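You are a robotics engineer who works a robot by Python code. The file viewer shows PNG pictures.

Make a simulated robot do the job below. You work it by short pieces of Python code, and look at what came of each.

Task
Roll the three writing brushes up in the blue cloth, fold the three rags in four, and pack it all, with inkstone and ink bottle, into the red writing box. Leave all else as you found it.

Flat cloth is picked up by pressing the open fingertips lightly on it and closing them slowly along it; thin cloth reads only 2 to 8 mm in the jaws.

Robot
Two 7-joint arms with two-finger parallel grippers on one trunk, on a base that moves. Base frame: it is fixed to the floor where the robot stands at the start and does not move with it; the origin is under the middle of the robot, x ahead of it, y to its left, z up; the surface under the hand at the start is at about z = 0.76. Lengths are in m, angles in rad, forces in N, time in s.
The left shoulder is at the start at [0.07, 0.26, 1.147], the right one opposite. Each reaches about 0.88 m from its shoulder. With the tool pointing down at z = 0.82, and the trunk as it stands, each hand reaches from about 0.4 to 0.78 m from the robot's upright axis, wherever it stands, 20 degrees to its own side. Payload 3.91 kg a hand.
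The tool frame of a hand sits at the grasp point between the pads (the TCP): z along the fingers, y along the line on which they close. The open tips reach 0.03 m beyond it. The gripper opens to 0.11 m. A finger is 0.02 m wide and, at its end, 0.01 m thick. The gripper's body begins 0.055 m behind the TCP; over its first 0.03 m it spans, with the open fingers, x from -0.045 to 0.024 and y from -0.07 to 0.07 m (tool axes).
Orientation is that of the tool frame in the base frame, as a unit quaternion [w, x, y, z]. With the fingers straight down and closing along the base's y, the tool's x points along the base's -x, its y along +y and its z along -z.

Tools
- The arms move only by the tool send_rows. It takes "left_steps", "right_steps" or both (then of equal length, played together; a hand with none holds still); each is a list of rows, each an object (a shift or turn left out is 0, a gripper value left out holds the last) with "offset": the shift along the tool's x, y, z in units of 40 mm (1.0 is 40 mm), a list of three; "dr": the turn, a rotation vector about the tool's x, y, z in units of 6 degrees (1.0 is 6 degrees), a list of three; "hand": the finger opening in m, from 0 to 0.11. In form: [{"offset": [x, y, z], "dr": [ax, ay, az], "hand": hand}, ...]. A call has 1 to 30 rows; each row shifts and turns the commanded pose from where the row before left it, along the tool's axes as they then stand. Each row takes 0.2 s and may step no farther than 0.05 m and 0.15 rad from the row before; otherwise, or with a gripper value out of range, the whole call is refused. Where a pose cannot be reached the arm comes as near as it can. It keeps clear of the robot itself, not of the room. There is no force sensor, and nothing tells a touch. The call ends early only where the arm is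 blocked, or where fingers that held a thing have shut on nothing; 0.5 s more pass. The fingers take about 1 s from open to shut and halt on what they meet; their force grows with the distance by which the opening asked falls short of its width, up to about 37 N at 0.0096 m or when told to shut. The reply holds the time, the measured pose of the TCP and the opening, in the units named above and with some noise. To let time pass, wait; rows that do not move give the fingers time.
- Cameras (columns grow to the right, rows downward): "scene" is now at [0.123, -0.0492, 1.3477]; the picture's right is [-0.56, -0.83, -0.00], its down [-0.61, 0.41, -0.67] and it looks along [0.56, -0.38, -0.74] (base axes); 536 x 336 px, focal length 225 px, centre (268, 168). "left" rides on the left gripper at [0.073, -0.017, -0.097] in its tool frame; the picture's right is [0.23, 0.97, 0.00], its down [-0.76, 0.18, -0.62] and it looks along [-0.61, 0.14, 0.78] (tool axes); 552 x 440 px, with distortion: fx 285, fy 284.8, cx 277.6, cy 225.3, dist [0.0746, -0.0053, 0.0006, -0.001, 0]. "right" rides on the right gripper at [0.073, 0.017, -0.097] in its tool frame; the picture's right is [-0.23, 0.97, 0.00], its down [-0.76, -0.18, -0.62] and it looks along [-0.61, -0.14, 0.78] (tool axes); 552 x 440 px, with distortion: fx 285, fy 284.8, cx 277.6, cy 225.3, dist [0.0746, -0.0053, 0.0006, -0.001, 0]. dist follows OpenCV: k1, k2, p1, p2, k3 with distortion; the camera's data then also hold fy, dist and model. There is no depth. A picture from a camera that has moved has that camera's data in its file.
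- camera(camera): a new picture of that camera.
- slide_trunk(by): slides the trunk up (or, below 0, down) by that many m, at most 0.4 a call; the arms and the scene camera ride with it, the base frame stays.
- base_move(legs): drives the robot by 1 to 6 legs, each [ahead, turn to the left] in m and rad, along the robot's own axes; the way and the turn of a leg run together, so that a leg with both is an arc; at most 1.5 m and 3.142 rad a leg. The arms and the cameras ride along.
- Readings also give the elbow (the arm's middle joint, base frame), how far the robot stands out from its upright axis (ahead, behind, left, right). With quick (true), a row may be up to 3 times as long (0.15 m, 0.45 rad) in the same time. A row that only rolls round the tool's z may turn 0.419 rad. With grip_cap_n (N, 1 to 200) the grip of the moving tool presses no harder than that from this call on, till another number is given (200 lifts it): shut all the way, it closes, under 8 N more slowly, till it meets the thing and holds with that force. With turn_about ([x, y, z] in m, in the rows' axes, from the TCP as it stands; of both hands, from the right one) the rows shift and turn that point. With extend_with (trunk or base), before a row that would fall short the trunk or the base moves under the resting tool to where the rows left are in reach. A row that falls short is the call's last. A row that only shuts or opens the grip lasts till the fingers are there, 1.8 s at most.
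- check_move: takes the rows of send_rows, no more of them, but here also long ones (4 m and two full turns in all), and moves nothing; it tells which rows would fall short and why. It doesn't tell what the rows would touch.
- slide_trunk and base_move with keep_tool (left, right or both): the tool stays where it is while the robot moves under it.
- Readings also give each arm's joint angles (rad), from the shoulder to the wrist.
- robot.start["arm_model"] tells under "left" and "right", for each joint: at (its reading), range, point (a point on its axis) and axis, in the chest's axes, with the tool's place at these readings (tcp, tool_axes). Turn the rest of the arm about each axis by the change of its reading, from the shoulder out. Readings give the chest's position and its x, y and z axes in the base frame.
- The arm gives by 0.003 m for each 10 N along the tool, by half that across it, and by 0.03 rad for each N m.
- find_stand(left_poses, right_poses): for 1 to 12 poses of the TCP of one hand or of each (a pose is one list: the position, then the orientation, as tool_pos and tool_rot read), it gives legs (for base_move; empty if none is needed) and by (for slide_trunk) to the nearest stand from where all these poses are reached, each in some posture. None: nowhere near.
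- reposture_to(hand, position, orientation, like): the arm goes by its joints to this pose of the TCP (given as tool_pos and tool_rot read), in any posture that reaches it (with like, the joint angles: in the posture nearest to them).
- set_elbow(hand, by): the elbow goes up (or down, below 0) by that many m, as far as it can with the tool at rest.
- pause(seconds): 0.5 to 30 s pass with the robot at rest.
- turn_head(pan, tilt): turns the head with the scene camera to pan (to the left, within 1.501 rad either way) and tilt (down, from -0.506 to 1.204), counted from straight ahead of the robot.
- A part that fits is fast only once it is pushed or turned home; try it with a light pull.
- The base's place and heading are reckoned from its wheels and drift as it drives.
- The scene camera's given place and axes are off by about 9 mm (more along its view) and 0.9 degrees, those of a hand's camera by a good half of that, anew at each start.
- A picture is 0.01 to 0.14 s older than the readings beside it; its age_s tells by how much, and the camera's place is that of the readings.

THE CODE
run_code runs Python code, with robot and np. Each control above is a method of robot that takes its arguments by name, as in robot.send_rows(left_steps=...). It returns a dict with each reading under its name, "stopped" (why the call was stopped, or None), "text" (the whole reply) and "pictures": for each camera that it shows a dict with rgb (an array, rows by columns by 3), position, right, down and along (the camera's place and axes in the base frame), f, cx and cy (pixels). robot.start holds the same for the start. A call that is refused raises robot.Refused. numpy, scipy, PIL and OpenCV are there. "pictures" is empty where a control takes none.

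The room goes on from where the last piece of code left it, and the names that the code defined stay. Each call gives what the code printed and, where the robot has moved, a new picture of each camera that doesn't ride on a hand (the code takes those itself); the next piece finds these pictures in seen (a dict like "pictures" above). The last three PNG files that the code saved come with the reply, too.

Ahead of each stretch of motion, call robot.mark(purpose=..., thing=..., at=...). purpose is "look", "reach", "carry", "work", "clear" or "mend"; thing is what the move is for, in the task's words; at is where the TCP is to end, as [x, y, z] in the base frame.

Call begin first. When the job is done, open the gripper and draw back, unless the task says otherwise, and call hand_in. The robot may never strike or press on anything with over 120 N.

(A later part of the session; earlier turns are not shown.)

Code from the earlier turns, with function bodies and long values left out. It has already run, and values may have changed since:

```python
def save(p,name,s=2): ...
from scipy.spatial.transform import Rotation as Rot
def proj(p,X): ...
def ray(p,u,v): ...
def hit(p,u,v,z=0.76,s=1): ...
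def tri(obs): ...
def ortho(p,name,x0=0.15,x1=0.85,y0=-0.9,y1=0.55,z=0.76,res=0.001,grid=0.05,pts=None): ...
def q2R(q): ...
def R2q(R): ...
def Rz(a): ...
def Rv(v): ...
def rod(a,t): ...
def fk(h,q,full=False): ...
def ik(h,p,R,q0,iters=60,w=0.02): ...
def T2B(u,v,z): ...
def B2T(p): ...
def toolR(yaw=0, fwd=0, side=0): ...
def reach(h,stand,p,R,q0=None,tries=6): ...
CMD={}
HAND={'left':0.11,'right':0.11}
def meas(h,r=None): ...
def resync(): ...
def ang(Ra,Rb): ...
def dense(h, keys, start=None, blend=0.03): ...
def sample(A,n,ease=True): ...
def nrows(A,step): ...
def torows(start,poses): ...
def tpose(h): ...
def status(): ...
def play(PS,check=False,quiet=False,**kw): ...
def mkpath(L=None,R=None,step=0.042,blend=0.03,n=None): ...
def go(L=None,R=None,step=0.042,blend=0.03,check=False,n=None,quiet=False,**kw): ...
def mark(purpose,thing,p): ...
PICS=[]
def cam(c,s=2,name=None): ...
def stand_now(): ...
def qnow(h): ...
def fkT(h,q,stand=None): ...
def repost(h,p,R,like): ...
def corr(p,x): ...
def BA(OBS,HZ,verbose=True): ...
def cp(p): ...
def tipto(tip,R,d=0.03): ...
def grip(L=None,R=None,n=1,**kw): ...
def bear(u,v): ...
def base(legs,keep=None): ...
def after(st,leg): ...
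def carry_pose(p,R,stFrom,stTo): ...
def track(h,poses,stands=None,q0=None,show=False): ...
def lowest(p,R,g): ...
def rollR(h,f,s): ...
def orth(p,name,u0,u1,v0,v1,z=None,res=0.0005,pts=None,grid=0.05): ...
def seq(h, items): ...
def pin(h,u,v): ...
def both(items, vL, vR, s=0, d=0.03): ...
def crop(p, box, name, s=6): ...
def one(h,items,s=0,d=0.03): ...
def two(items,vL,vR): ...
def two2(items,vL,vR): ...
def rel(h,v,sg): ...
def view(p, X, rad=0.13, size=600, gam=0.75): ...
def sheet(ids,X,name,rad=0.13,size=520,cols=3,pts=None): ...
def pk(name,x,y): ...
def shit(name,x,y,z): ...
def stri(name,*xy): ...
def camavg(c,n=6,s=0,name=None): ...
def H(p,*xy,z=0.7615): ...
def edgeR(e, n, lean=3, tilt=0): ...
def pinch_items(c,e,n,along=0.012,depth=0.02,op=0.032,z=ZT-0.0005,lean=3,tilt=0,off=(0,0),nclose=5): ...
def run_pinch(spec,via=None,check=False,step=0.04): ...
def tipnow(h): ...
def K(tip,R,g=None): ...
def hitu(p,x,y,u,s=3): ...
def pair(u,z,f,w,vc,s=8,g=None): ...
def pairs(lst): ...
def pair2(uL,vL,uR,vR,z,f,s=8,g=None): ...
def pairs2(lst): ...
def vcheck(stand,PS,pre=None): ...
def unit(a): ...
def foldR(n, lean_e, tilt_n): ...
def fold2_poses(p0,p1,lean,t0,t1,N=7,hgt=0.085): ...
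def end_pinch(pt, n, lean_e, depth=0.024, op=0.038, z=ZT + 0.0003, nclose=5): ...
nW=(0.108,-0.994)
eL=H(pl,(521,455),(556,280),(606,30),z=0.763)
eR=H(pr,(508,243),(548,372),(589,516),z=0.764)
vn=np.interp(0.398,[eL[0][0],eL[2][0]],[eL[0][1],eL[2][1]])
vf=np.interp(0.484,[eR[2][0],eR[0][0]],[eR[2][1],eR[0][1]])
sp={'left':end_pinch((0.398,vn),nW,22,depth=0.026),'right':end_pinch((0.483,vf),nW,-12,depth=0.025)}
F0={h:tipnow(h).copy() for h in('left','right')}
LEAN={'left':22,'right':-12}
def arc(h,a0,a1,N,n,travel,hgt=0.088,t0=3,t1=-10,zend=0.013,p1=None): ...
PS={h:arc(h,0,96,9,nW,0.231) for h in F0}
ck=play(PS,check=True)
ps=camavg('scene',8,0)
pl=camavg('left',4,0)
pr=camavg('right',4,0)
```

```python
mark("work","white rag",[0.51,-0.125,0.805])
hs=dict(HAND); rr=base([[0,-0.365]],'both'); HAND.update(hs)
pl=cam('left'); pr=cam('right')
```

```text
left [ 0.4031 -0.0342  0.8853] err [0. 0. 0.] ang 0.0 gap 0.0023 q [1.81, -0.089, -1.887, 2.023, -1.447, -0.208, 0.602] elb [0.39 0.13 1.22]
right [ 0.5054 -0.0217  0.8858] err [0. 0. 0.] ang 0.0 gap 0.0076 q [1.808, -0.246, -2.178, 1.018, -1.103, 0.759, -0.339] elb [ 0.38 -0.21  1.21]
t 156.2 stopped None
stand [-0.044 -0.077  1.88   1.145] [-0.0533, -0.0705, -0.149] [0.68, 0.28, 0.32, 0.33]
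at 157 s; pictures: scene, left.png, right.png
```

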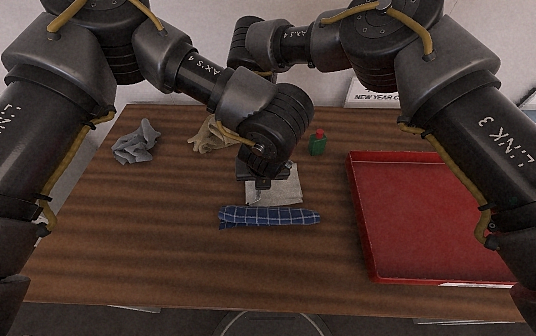

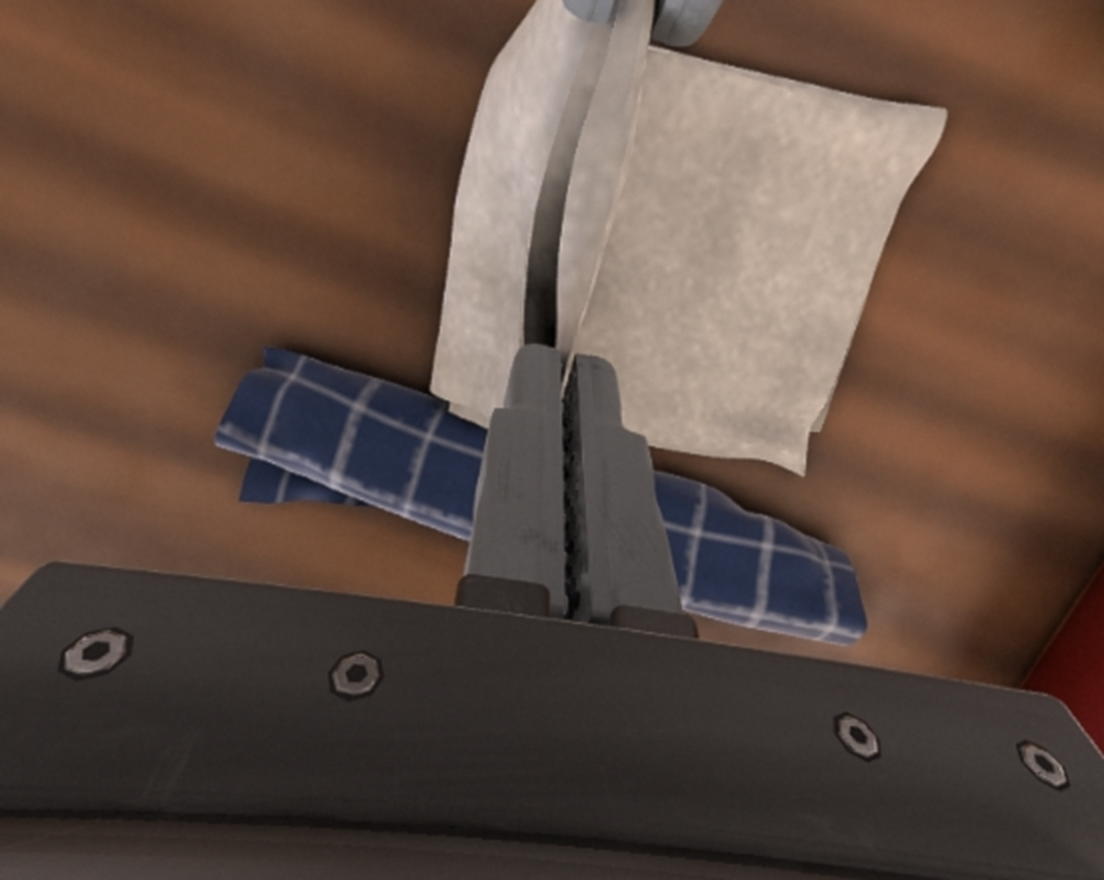

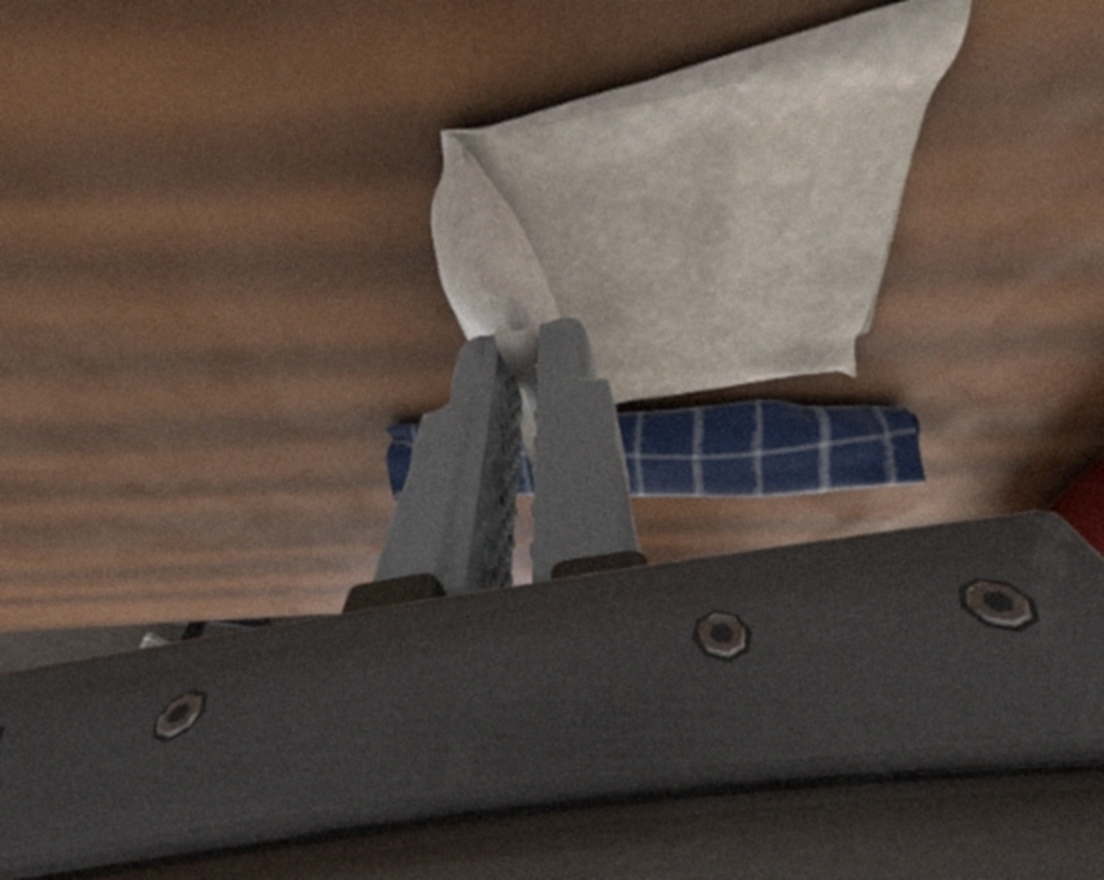

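```python
e=H(pl,(946,111),(805,476),z=0.764); print(e)
cN=np.array(e[1]); cF=np.array(e[0]); dd=unit(cF-cN); nn=np.array([dd[1],-dd[0]]); print(nn)
tN=cN+dd*0.033-nn*0.023; tF=cN+dd*0.120-nn*0.023; print(tN,tF)
def finish(h,tgt,n,N=8,zend=0.7755,t1=-4,lean=None):
    p0=tipnow(h); R_a=CMD[h][1]; R_b=foldR(n,LEAN[h] if lean is None else lean,t1); rv=Rot.from_matrix(R_a.T@R_b).as_rotvec(); out=[]
    for a in np.linspace(0,np.pi/2,N+1)[1:]:
        s=np.sin(a)*0.6+0.4*a/(np.pi/2); q=p0+(np.r_[tgt,0]-np.r_[p0[:2],0])*s; q[2]=zend+(p0[2]-zend)*(0.75*np.cos(a)+0.25*(1-a/(np.pi/2)))
        R=R_a@Rv(rv*s); out.append((tipto(q,R),R,0.0))
    return out
PS={'left':finish('left',tN,nn,zend=0.777,t1=-2),'right':finish('right',tF,nn,t1=-3,lean=-10)}
ck=play(PS,check=True)
if 'every row' in ck['text']:
    play(PS); pr=cam('right'); pl=cam('left')
```

```text
[[0.5361, -0.1364], [0.3972, -0.1511]]
[ 0.10524379 -0.99444645]
[ 0.42759613 -0.12475469] [ 0.51411297 -0.11559848]
8 rows: every row is in reach
left [ 0.4168 -0.1263  0.8049] err [0.2 0.6 0.1] ang 0.003 gap 0.0023 q [1.686, -0.33, -2.051, 1.642, -1.253, -0.255, 0.48] elb [0.37 0.05 1.17]
right [ 0.5195 -0.1162  0.8046] err [ 0.   0.3 -0.4] ang 0.003 gap 0.0076 q [1.691, -0.03, -2.21, 1.187, -1.021, 0.524, -0.379] elb [ 0.41 -0.29  1.17]
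t 159.2 stopped None
at 159 s; pictures: scene, right.png, left.png
```

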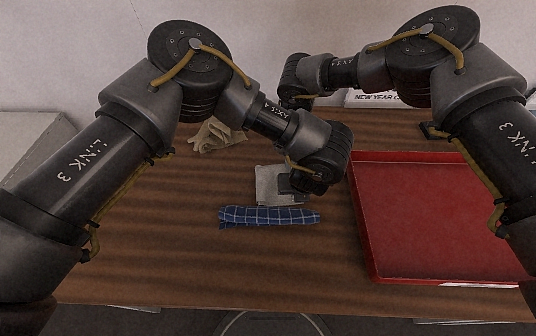

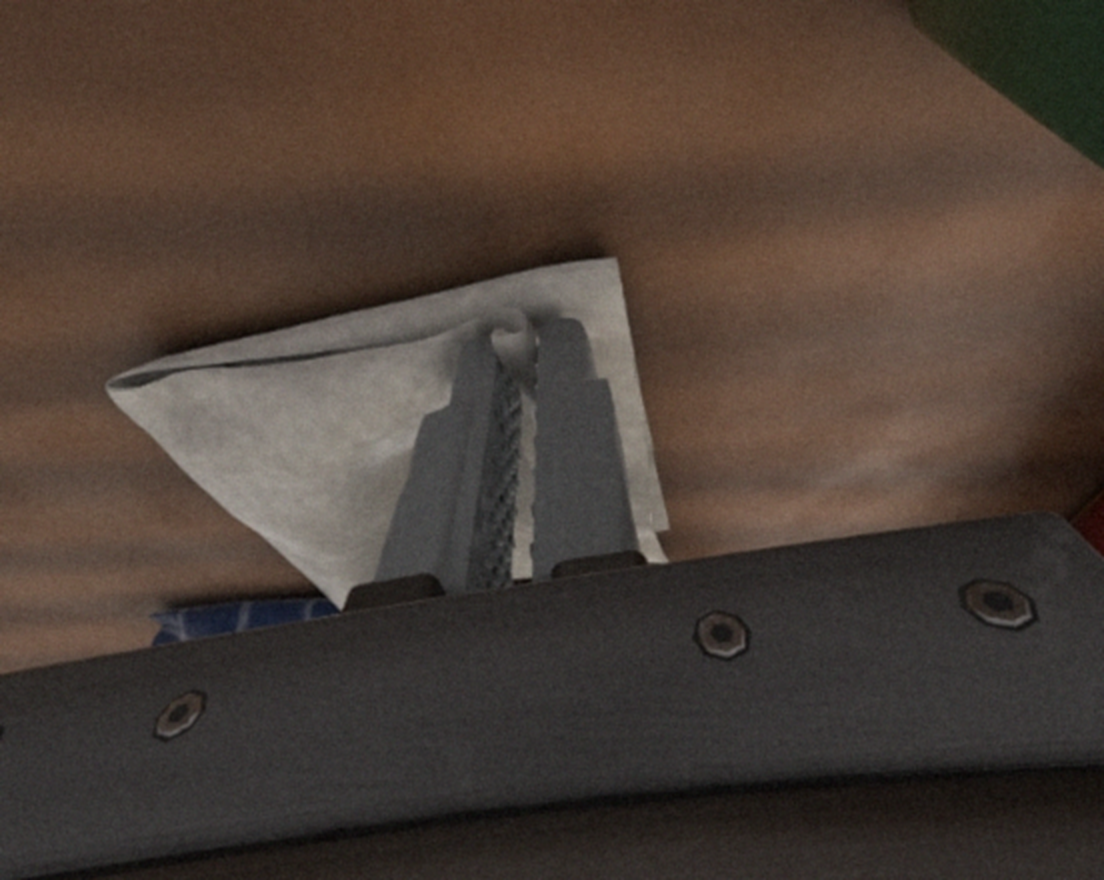

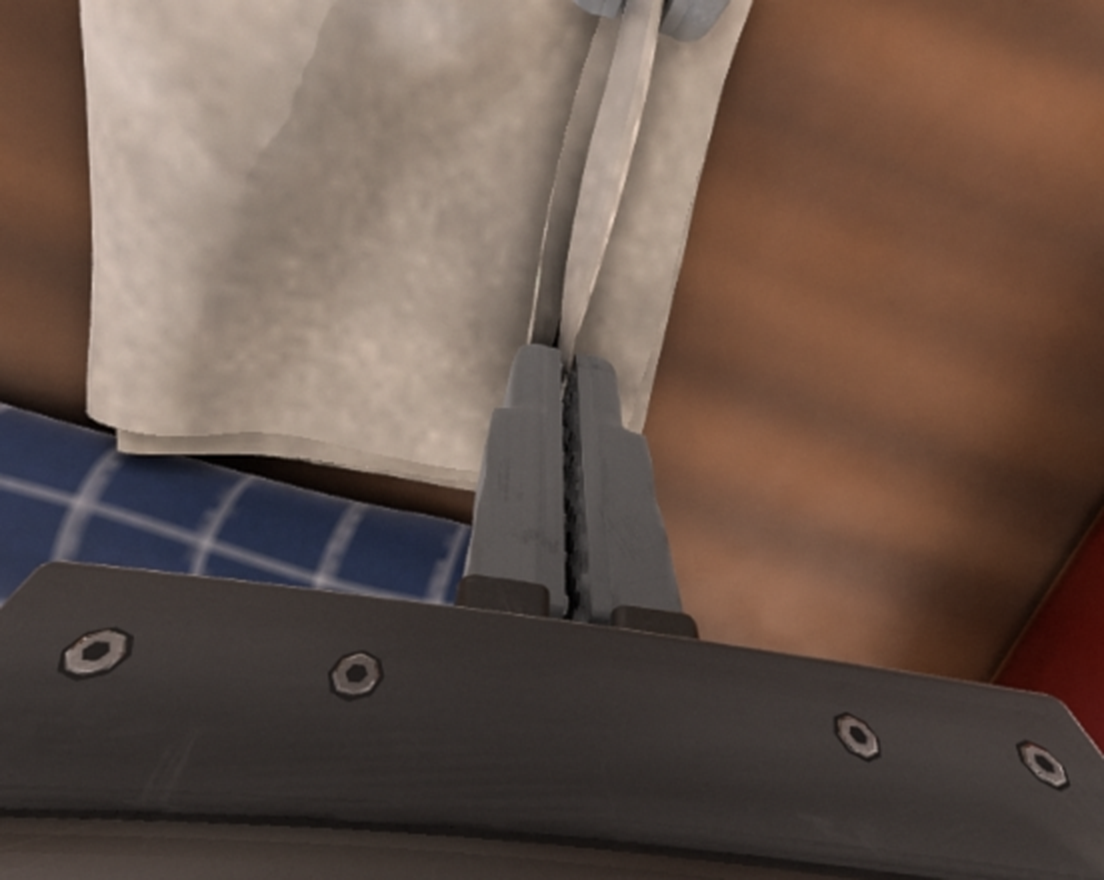

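```python
n3=np.r_[nn,0]
def rel2(h,d): 
    p,R=CMD[h]; return seq(h,[(p+n3*d*0.6,R,0.022,2),(p+n3*d+[0,0,0.003],R,0.032,1),(p+n3*d+[0,0,0.012],R,None,1),(p+n3*d*0.5+[0,0,0.035],R,None,1),(p+[0,0.012,0.06],R,None,1)])
mark("clear","white rag",[0.52,-0.10,0.865])
PS={'left':rel2('left',0.012),'right':rel2('right',0.007)}
ck=play(PS,check=True)
if 'every row' in ck['text']:
    play(PS); pr=cam('right'); pl=cam('left'); orth(pl,'o1.png',0.34,0.58,-0.2,0.06,res=0.0003,grid=0.02,z=0.765)
```

```text
6 rows: every row is in reach
left [ 0.4167 -0.115   0.8652] err [ 0.1 -0.1  0.4] ang 0.003 gap 0.032 q [1.834, -0.283, -1.983, 1.761, -1.271, -0.155, 0.529] elb [0.37 0.06 1.22]
right [ 0.5196 -0.1041  0.8651] err [0.1 0.4 0.1] ang 0.002 gap 0.0317 q [1.798, -0.037, -2.161, 1.222, -1.087, 0.592, -0.361] elb [ 0.4  -0.28  1.21]
t 160.9 stopped None
at 161 s; pictures: scene, right.png, left.png, o1.png
```

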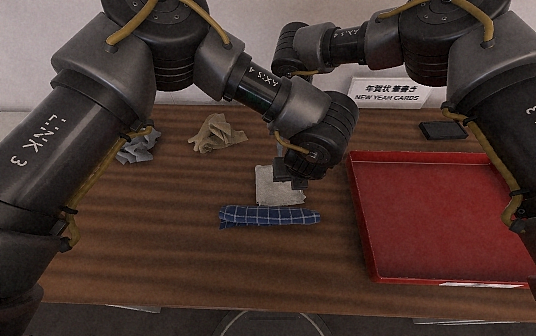

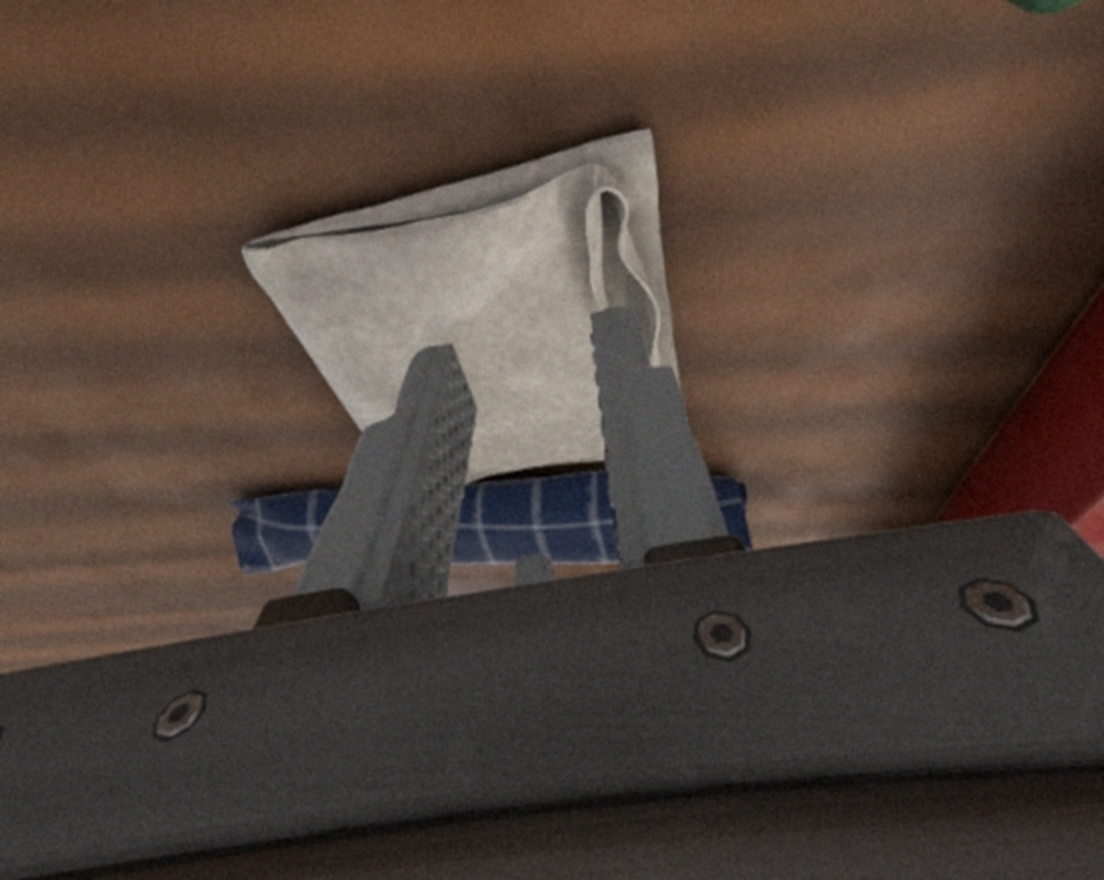

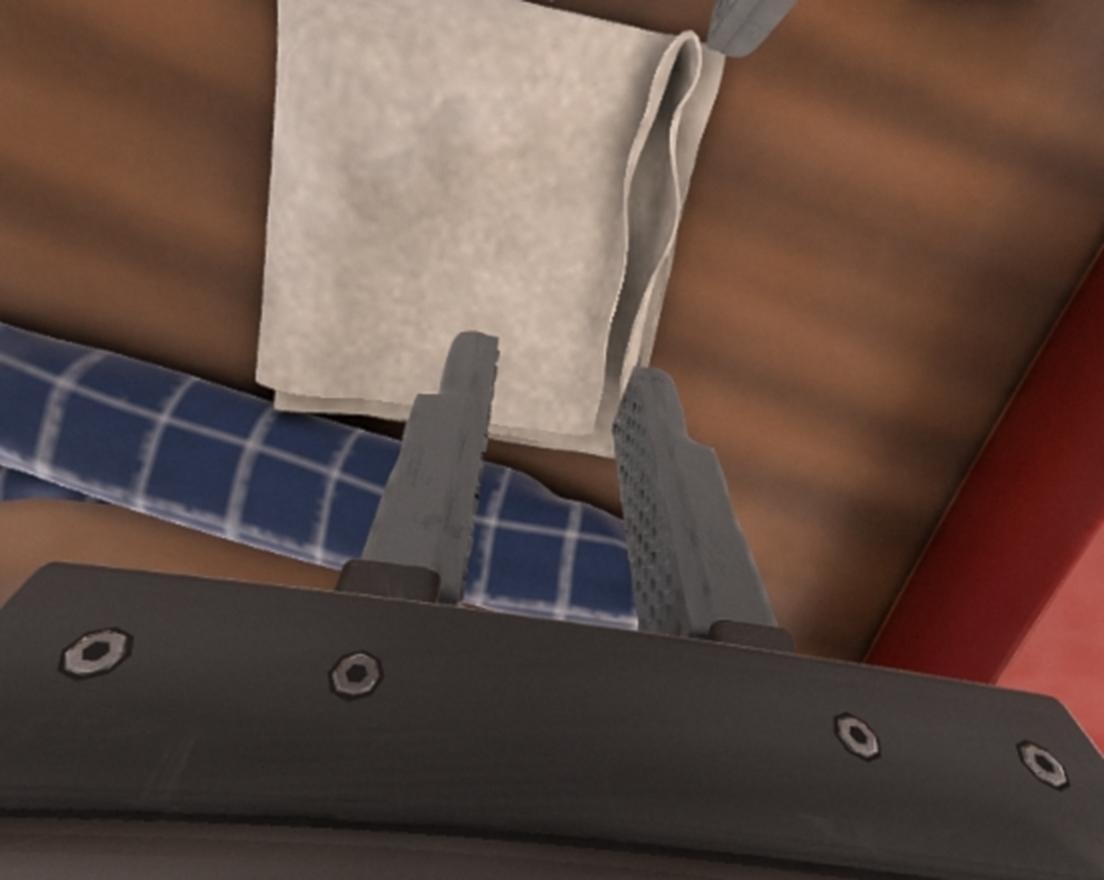

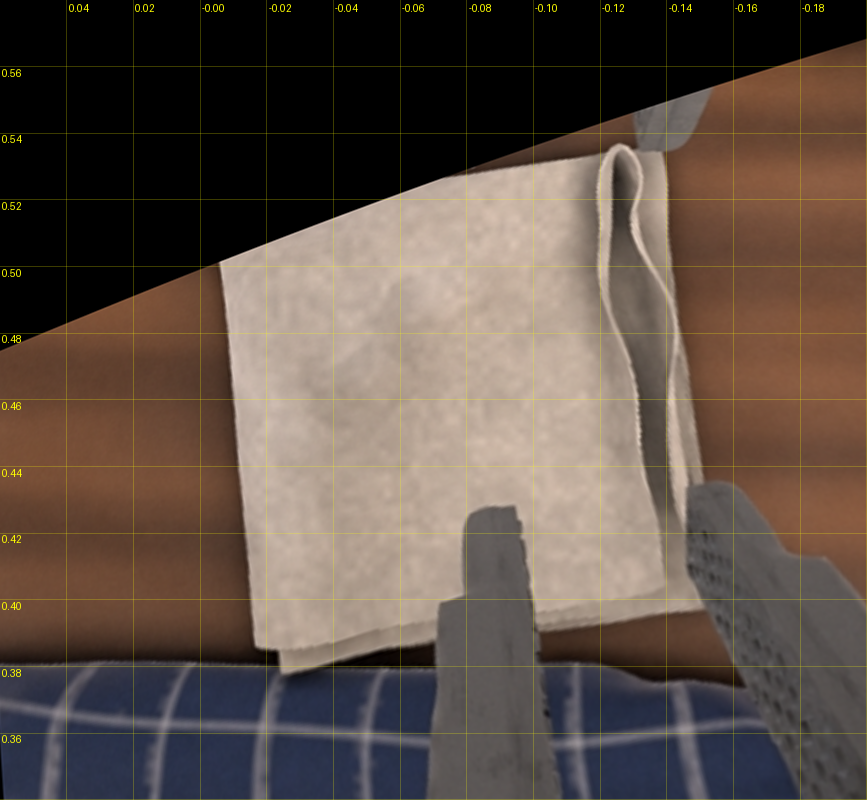

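```python
ids=[p['id'] for p in PICS if p['cam']=='left' and p['id']>77]
print([(i,PICS[i]['t']) for i in ids])
def vis(i,X):
    u,v=proj(cp(PICS[i]),X); return 5<u<547 and 5<v<280+(u/552*70 if PICS[i]['cam']=='left' else (552-u)/552*75-25)
T2g=[0.585,0.155,0.765]
ids=[p['id'] for p in PICS if p['cam']!='scene' and vis(p['id'],T2g)]; print(ids)
ids=sorted(ids,key=lambda i:np.linalg.norm(PICS[i]['position']-T2g))[:9]
sheet(ids,[0.6,0.145,0.77],'t.png',rad=0.07)
```

```text
[(79, 105.6), (81, 115.5), (83, 120.0), (86, 127.8), (89, 135.0), (92, 137.0), (94, 137.0), (97, 142.4), (100, 149.5), (102, 151.8), (105, 151.8), (107, 156.2), (110, 159.2), (112, 160.9)]
[1, 5, 22, 23, 29, 35, 38, 41, 59, 71, 82, 89, 92, 94]
at 161 s; pictures: t.png
```

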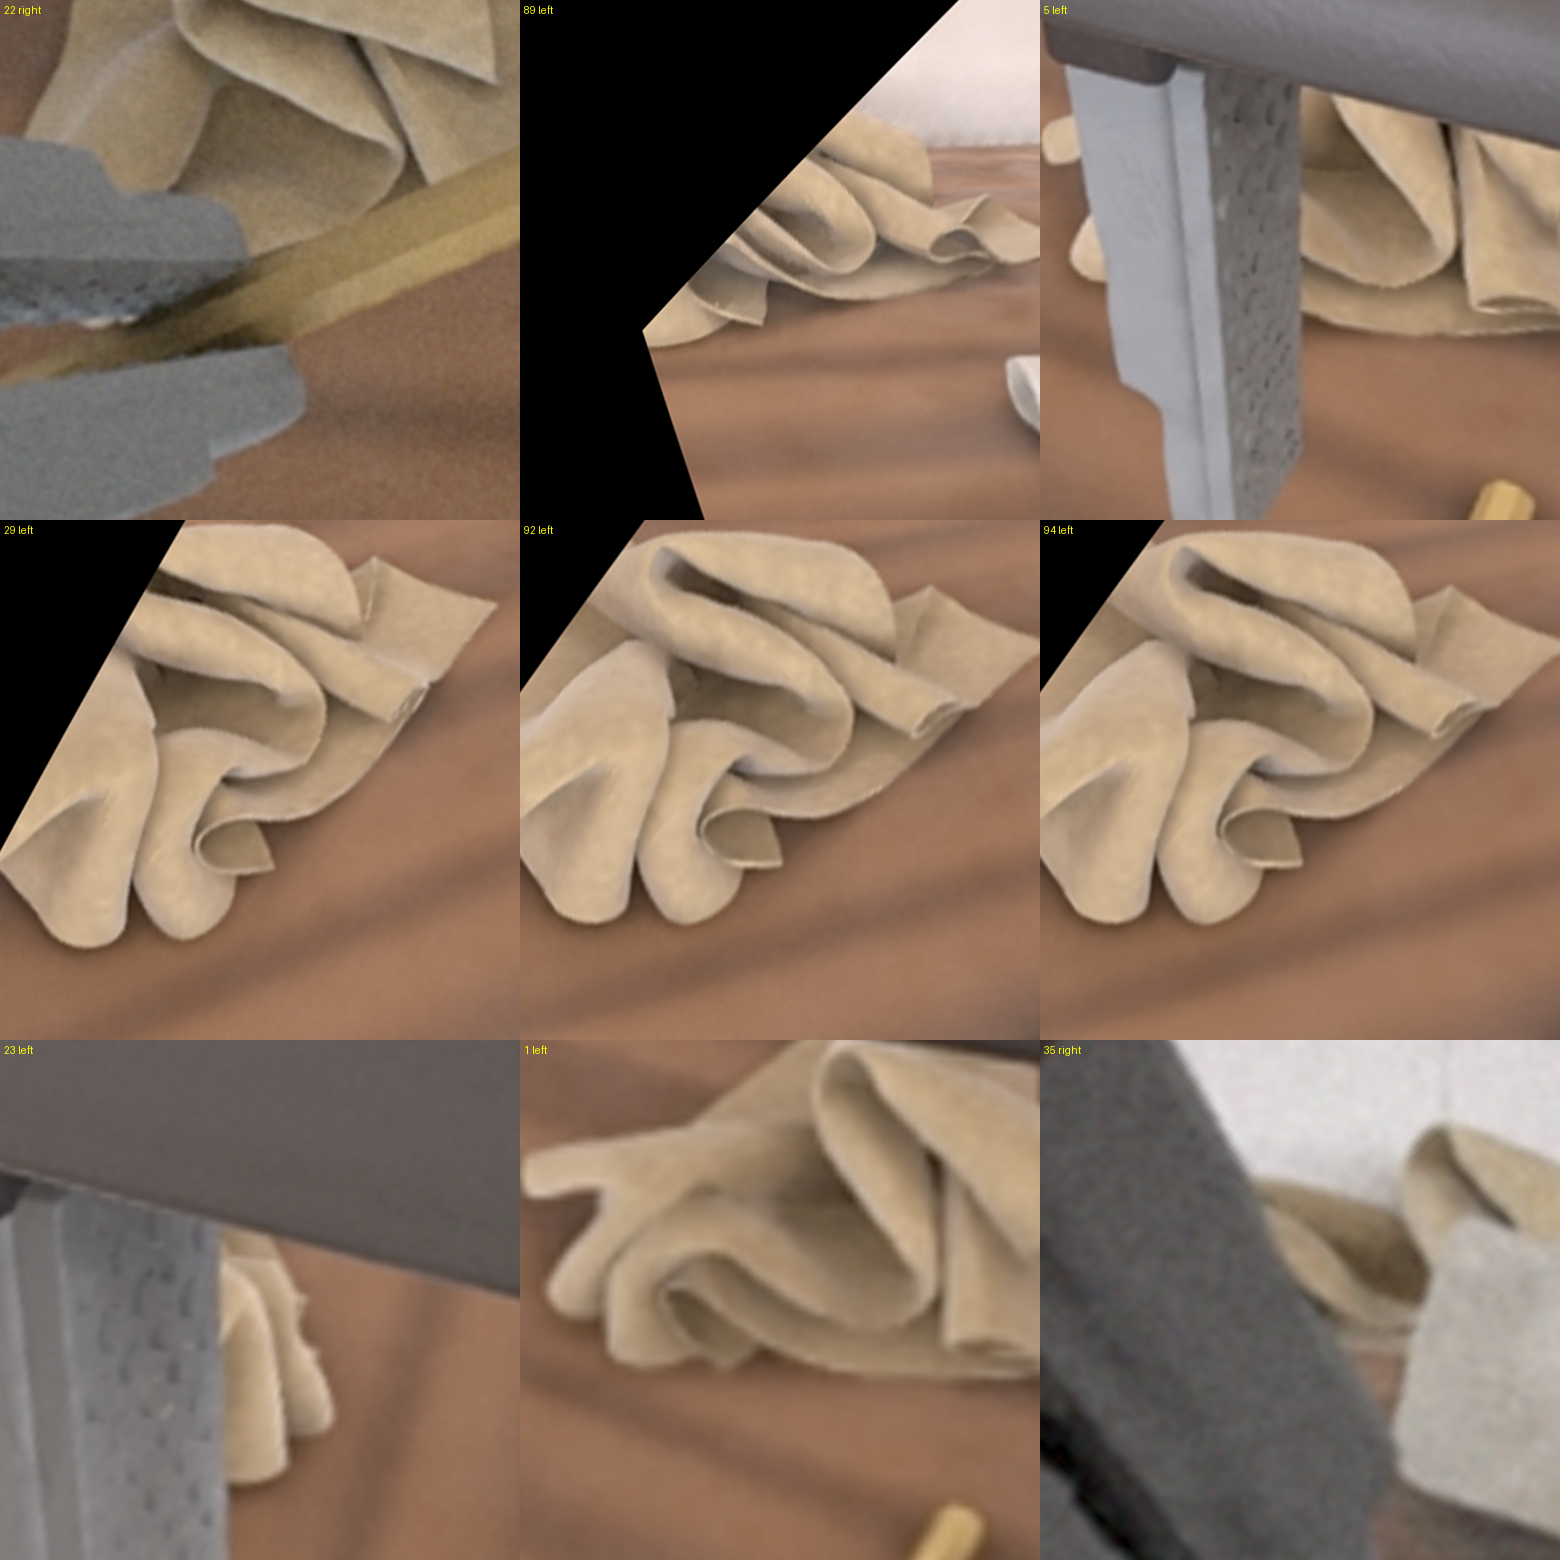

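```python
print('tip',stri('t.png',(763,323),(273,869),(781,865),(727,1368)))
print('tip2',stri('t.png',(763,323),(781,865)))
print('curl left',stri('t.png',(197,846),(702,830),(668,1298),(688,283)))
print('top',stri('t.png',(225,815),(725,808),(690,1288)))
for z in (0.761,0.768,0.775): print(z,[np.round(shit('t.png',x,y,z)[:2],3) for x,y in((781,865),(771,818),(740,867),(710,850))],[np.round(shit('t.png',x,y,z)[:2],3) for x,y in((763,323),(767,283),(722,316))])
print('lobe',np.round(shit('t.png',690,922,0.765),3),np.round(shit('t.png',742,880,0.765),3))
```

```text
tip (array([0.5811, 0.1524, 0.7579]), [0.0011, 0.001, 0.0006, 0.0011])
tip2 (array([0.5798, 0.1533, 0.7594]), [0.0003, 0.0003])
curl left (array([0.5875, 0.1714, 0.7699]), [0.0008, 0.0016, 0.0008, 0.0012])
top (array([0.5861, 0.1645, 0.7782]), [0.0014, 0.0016, 0.0005])
0.761 [array([0.578, 0.154]), array([0.596, 0.149]), array([0.582, 0.164]), array([0.591, 0.169])] [array([0.576, 0.154]), array([0.608, 0.147]), array([0.583, 0.163])]
0.768 [array([0.572, 0.157]), array([0.589, 0.152]), array([0.575, 0.167]), array([0.584, 0.172])] [array([0.556, 0.157]), array([0.586, 0.151]), array([0.563, 0.166])]
0.775 [array([0.565, 0.16 ]), array([0.582, 0.156]), array([0.568, 0.17 ]), array([0.577, 0.174])] [array([0.537, 0.161]), array([0.564, 0.155]), array([0.543, 0.168])]
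lobe [0.565 0.184 0.765] [0.573 0.167 0.765]
at 161 s; pictures: none, as the robot has not moved
```

```python
mark("reach","tan rag",[0.645,0.04,0.83])
rr=base([[0.075,0.32]])
sp={'right':pinch_items((0.642,0.031),(-0.476,0.88),(0.88,0.476),along=0.013,depth=0.022)}
Lk=[([0.47,0.17,0.88],toolR(235,12),0.032),([0.53,0.215,0.87],toolR(275,8,-8),0.032)]
Rk=[([0.60,0.06,0.875],toolR(160,-3),0.032),sp['right'][0]]
PS=mkpath(Lk,Rk); ck=play(PS,check=True)
if 'every row' in ck['text']:
    play(PS); pr=cam('right'); pl=camavg('left',3,2)
```

```text
left [0.4789 0.0406 0.8652] err [0. 0. 0.] ang 0.0 gap 0.032 q [1.834, -0.283, -1.981, 1.763, -1.272, -0.155, 0.531] elb [0.38 0.2  1.22]
right [0.5739 0.0818 0.8651] err [0. 0. 0.] ang 0.0 gap 0.0317 q [1.796, -0.035, -2.159, 1.222, -1.087, 0.592, -0.361] elb [ 0.52 -0.12  1.21]
t 163.0 stopped None
stand [ 0.029 -0.063 19.627  1.145] [0.0172, -0.0654, 0.164] [0.68, 0.28, 0.33, 0.33]
13 rows: every row is in reach
left [0.5299 0.2157 0.8696] err [-0.1  0.7 -0.4] ang 0.003 gap 0.032 q [1.691, 0.307, -1.834, 1.593, -1.143, 0.077, 1.056] elb [0.32 0.41 1.18]
right [0.6395 0.045  0.8243] err [-0.2  0.4 -0.2] ang 0.006 gap 0.0317 q [1.621, 0.126, -1.915, 1.201, -1.241, 0.122, 0.946] elb [ 0.55 -0.17  1.15]
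t 166.0 stopped None
at 166 s; pictures: scene, right.png, left.png
```

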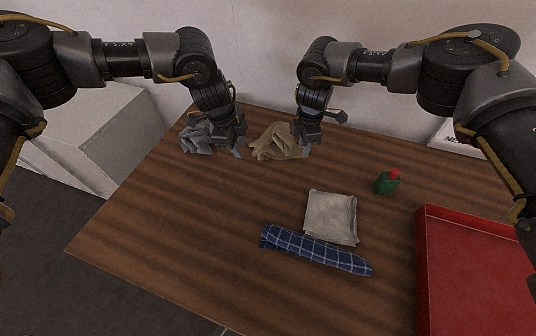

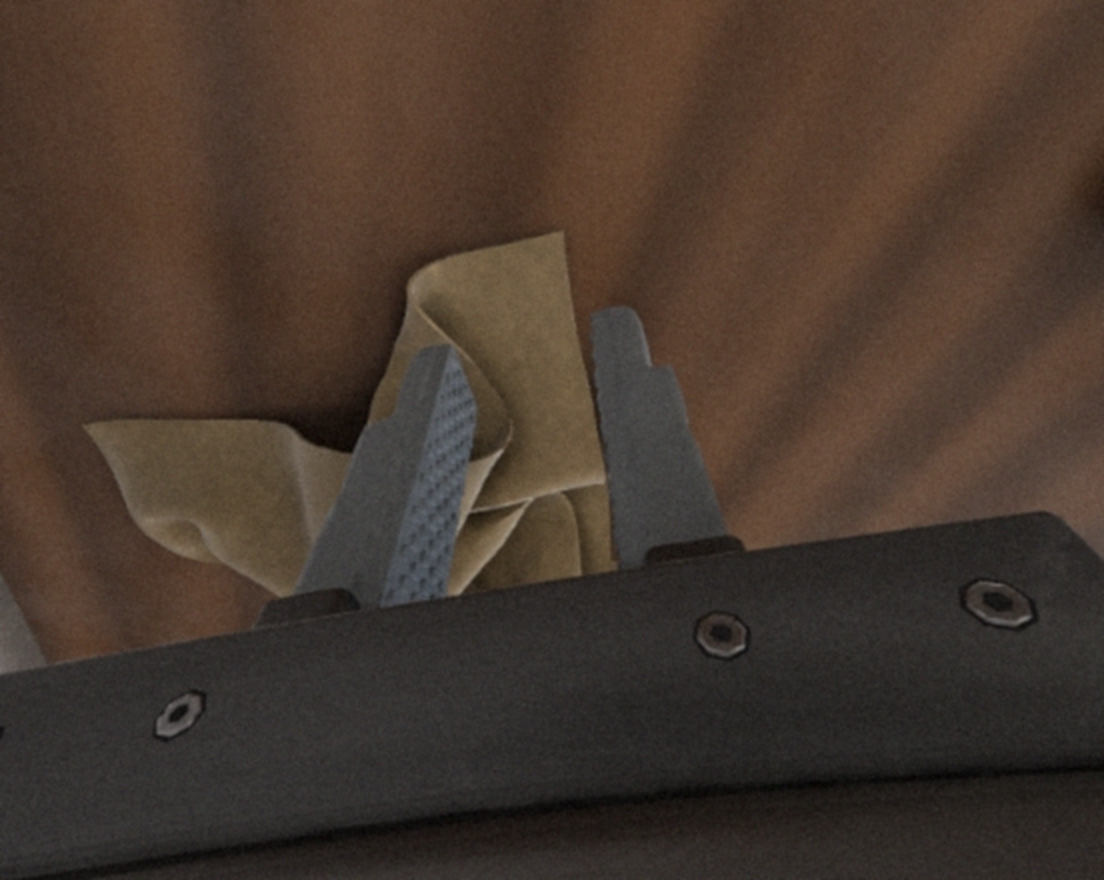

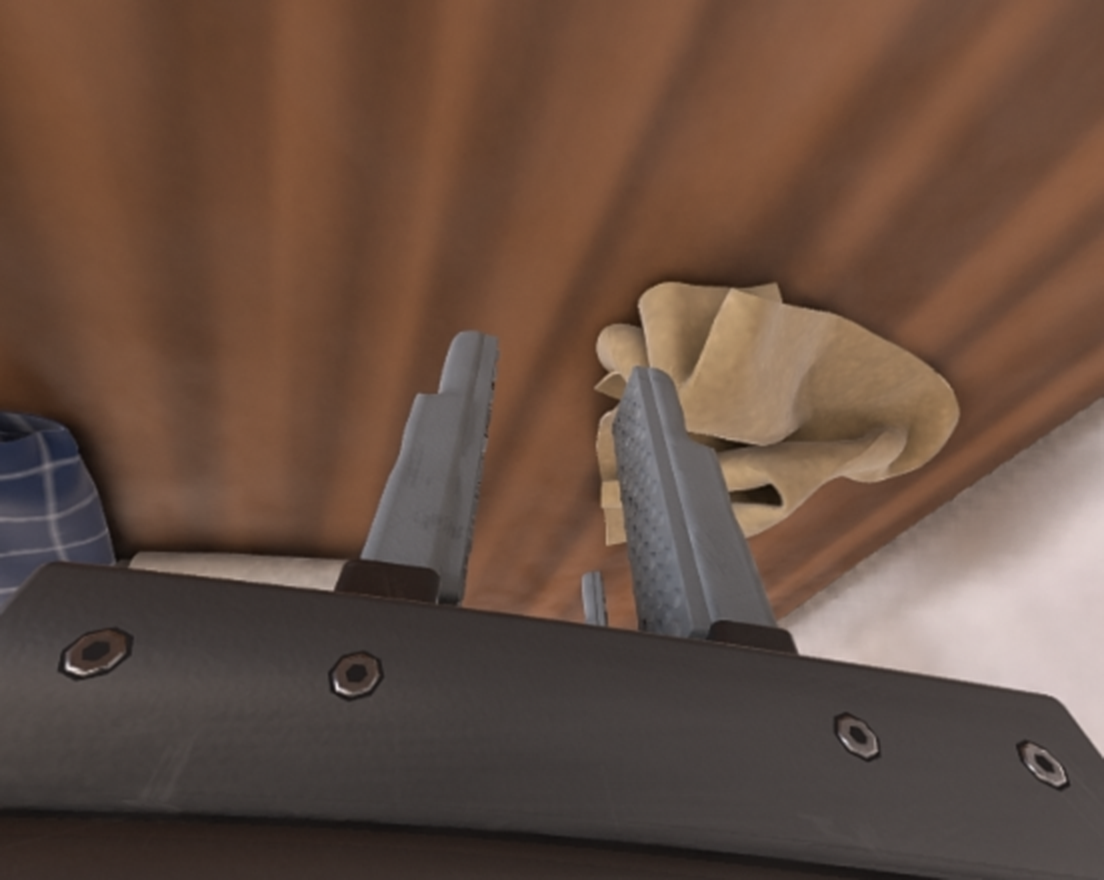

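```python
status()
import inspect
print(sp)
ps=cam('scene',2); pr=cam('right',2); pl=cam('left',2)
```

```text
left [0.5299 0.2157 0.8696] err [-0.1  0.7 -0.4] ang 0.003 gap 0.032 q [1.691, 0.307, -1.834, 1.593, -1.143, 0.077, 1.056] elb [0.32 0.41 1.18]
right [0.6395 0.045  0.8243] err [-0.2  0.4 -0.2] ang 0.006 gap 0.0317 q [1.621, 0.126, -1.915, 1.201, -1.241, 0.122, 0.946] elb [ 0.55 -0.17  1.15]
t 166.0 stopped None
{'right': ((array([0.63971145, 0.04454204, 0.82445889]), array([[ 4.75767882e-01, -8.78365453e-01,  4.60331828e-02],
       [-8.79570874e-01, -4.75115859e-01,  2.48997670e-02],
       [ 1.48998694e-18, -5.23359562e-02, -9.98629535e-01]]), 0.032), [(array([0.63971145, 0.04454204, 0.80145889]), array([[ 4.75767882e-01, -8.78365453e-01,  4.60331828e-02],
       [-8.79570874e-01, -4.75115859e-01,  2.48997670e-02],
       [ 1.48998694e-18, -5.23359562e-02, -9.98629535e-01]]), 0.032, 1), (array([0.63971145, 0.04454204, 0.79345889]), array([[ 4.75767882e-01, -8.78365453e-01,  4.60331828e-02],
       [-8.79570874e-01, -4.75115859e-01,  2.48997670e-02],
       [ 1.48998694e-18, -5.23359562e-02, -9.98629535e-01]]), 0.032, 1), (array([0.63971145, 0.04454204, 0.78945889]), array([[ 4.75767882e-01, -8.78365453e-01,  4.60331828e-02],
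       [-8.79570874e-01, -4.75115859e-01,  2.48997670e-02],
       [ 1.48998694e-18, -5.23359562e-02, -9.98629535e-01]]), 0.032, 1), (array([0.65202544, 0.05120279, 0.78945889]), array([[ 4.75767882e-01, -8.78365453e-01,  4.60331828e-02],
       [-8.79570874e-01, -4.75115859e-01,  2.48997670e-02],
       [ 1.48998694e-18, -5.23359562e-02, -9.98629535e-01]]), 0.003, 5), (None, None, 0.0, 1)])}
at 166 s; pictures: scene.png, right.png, left.png
```

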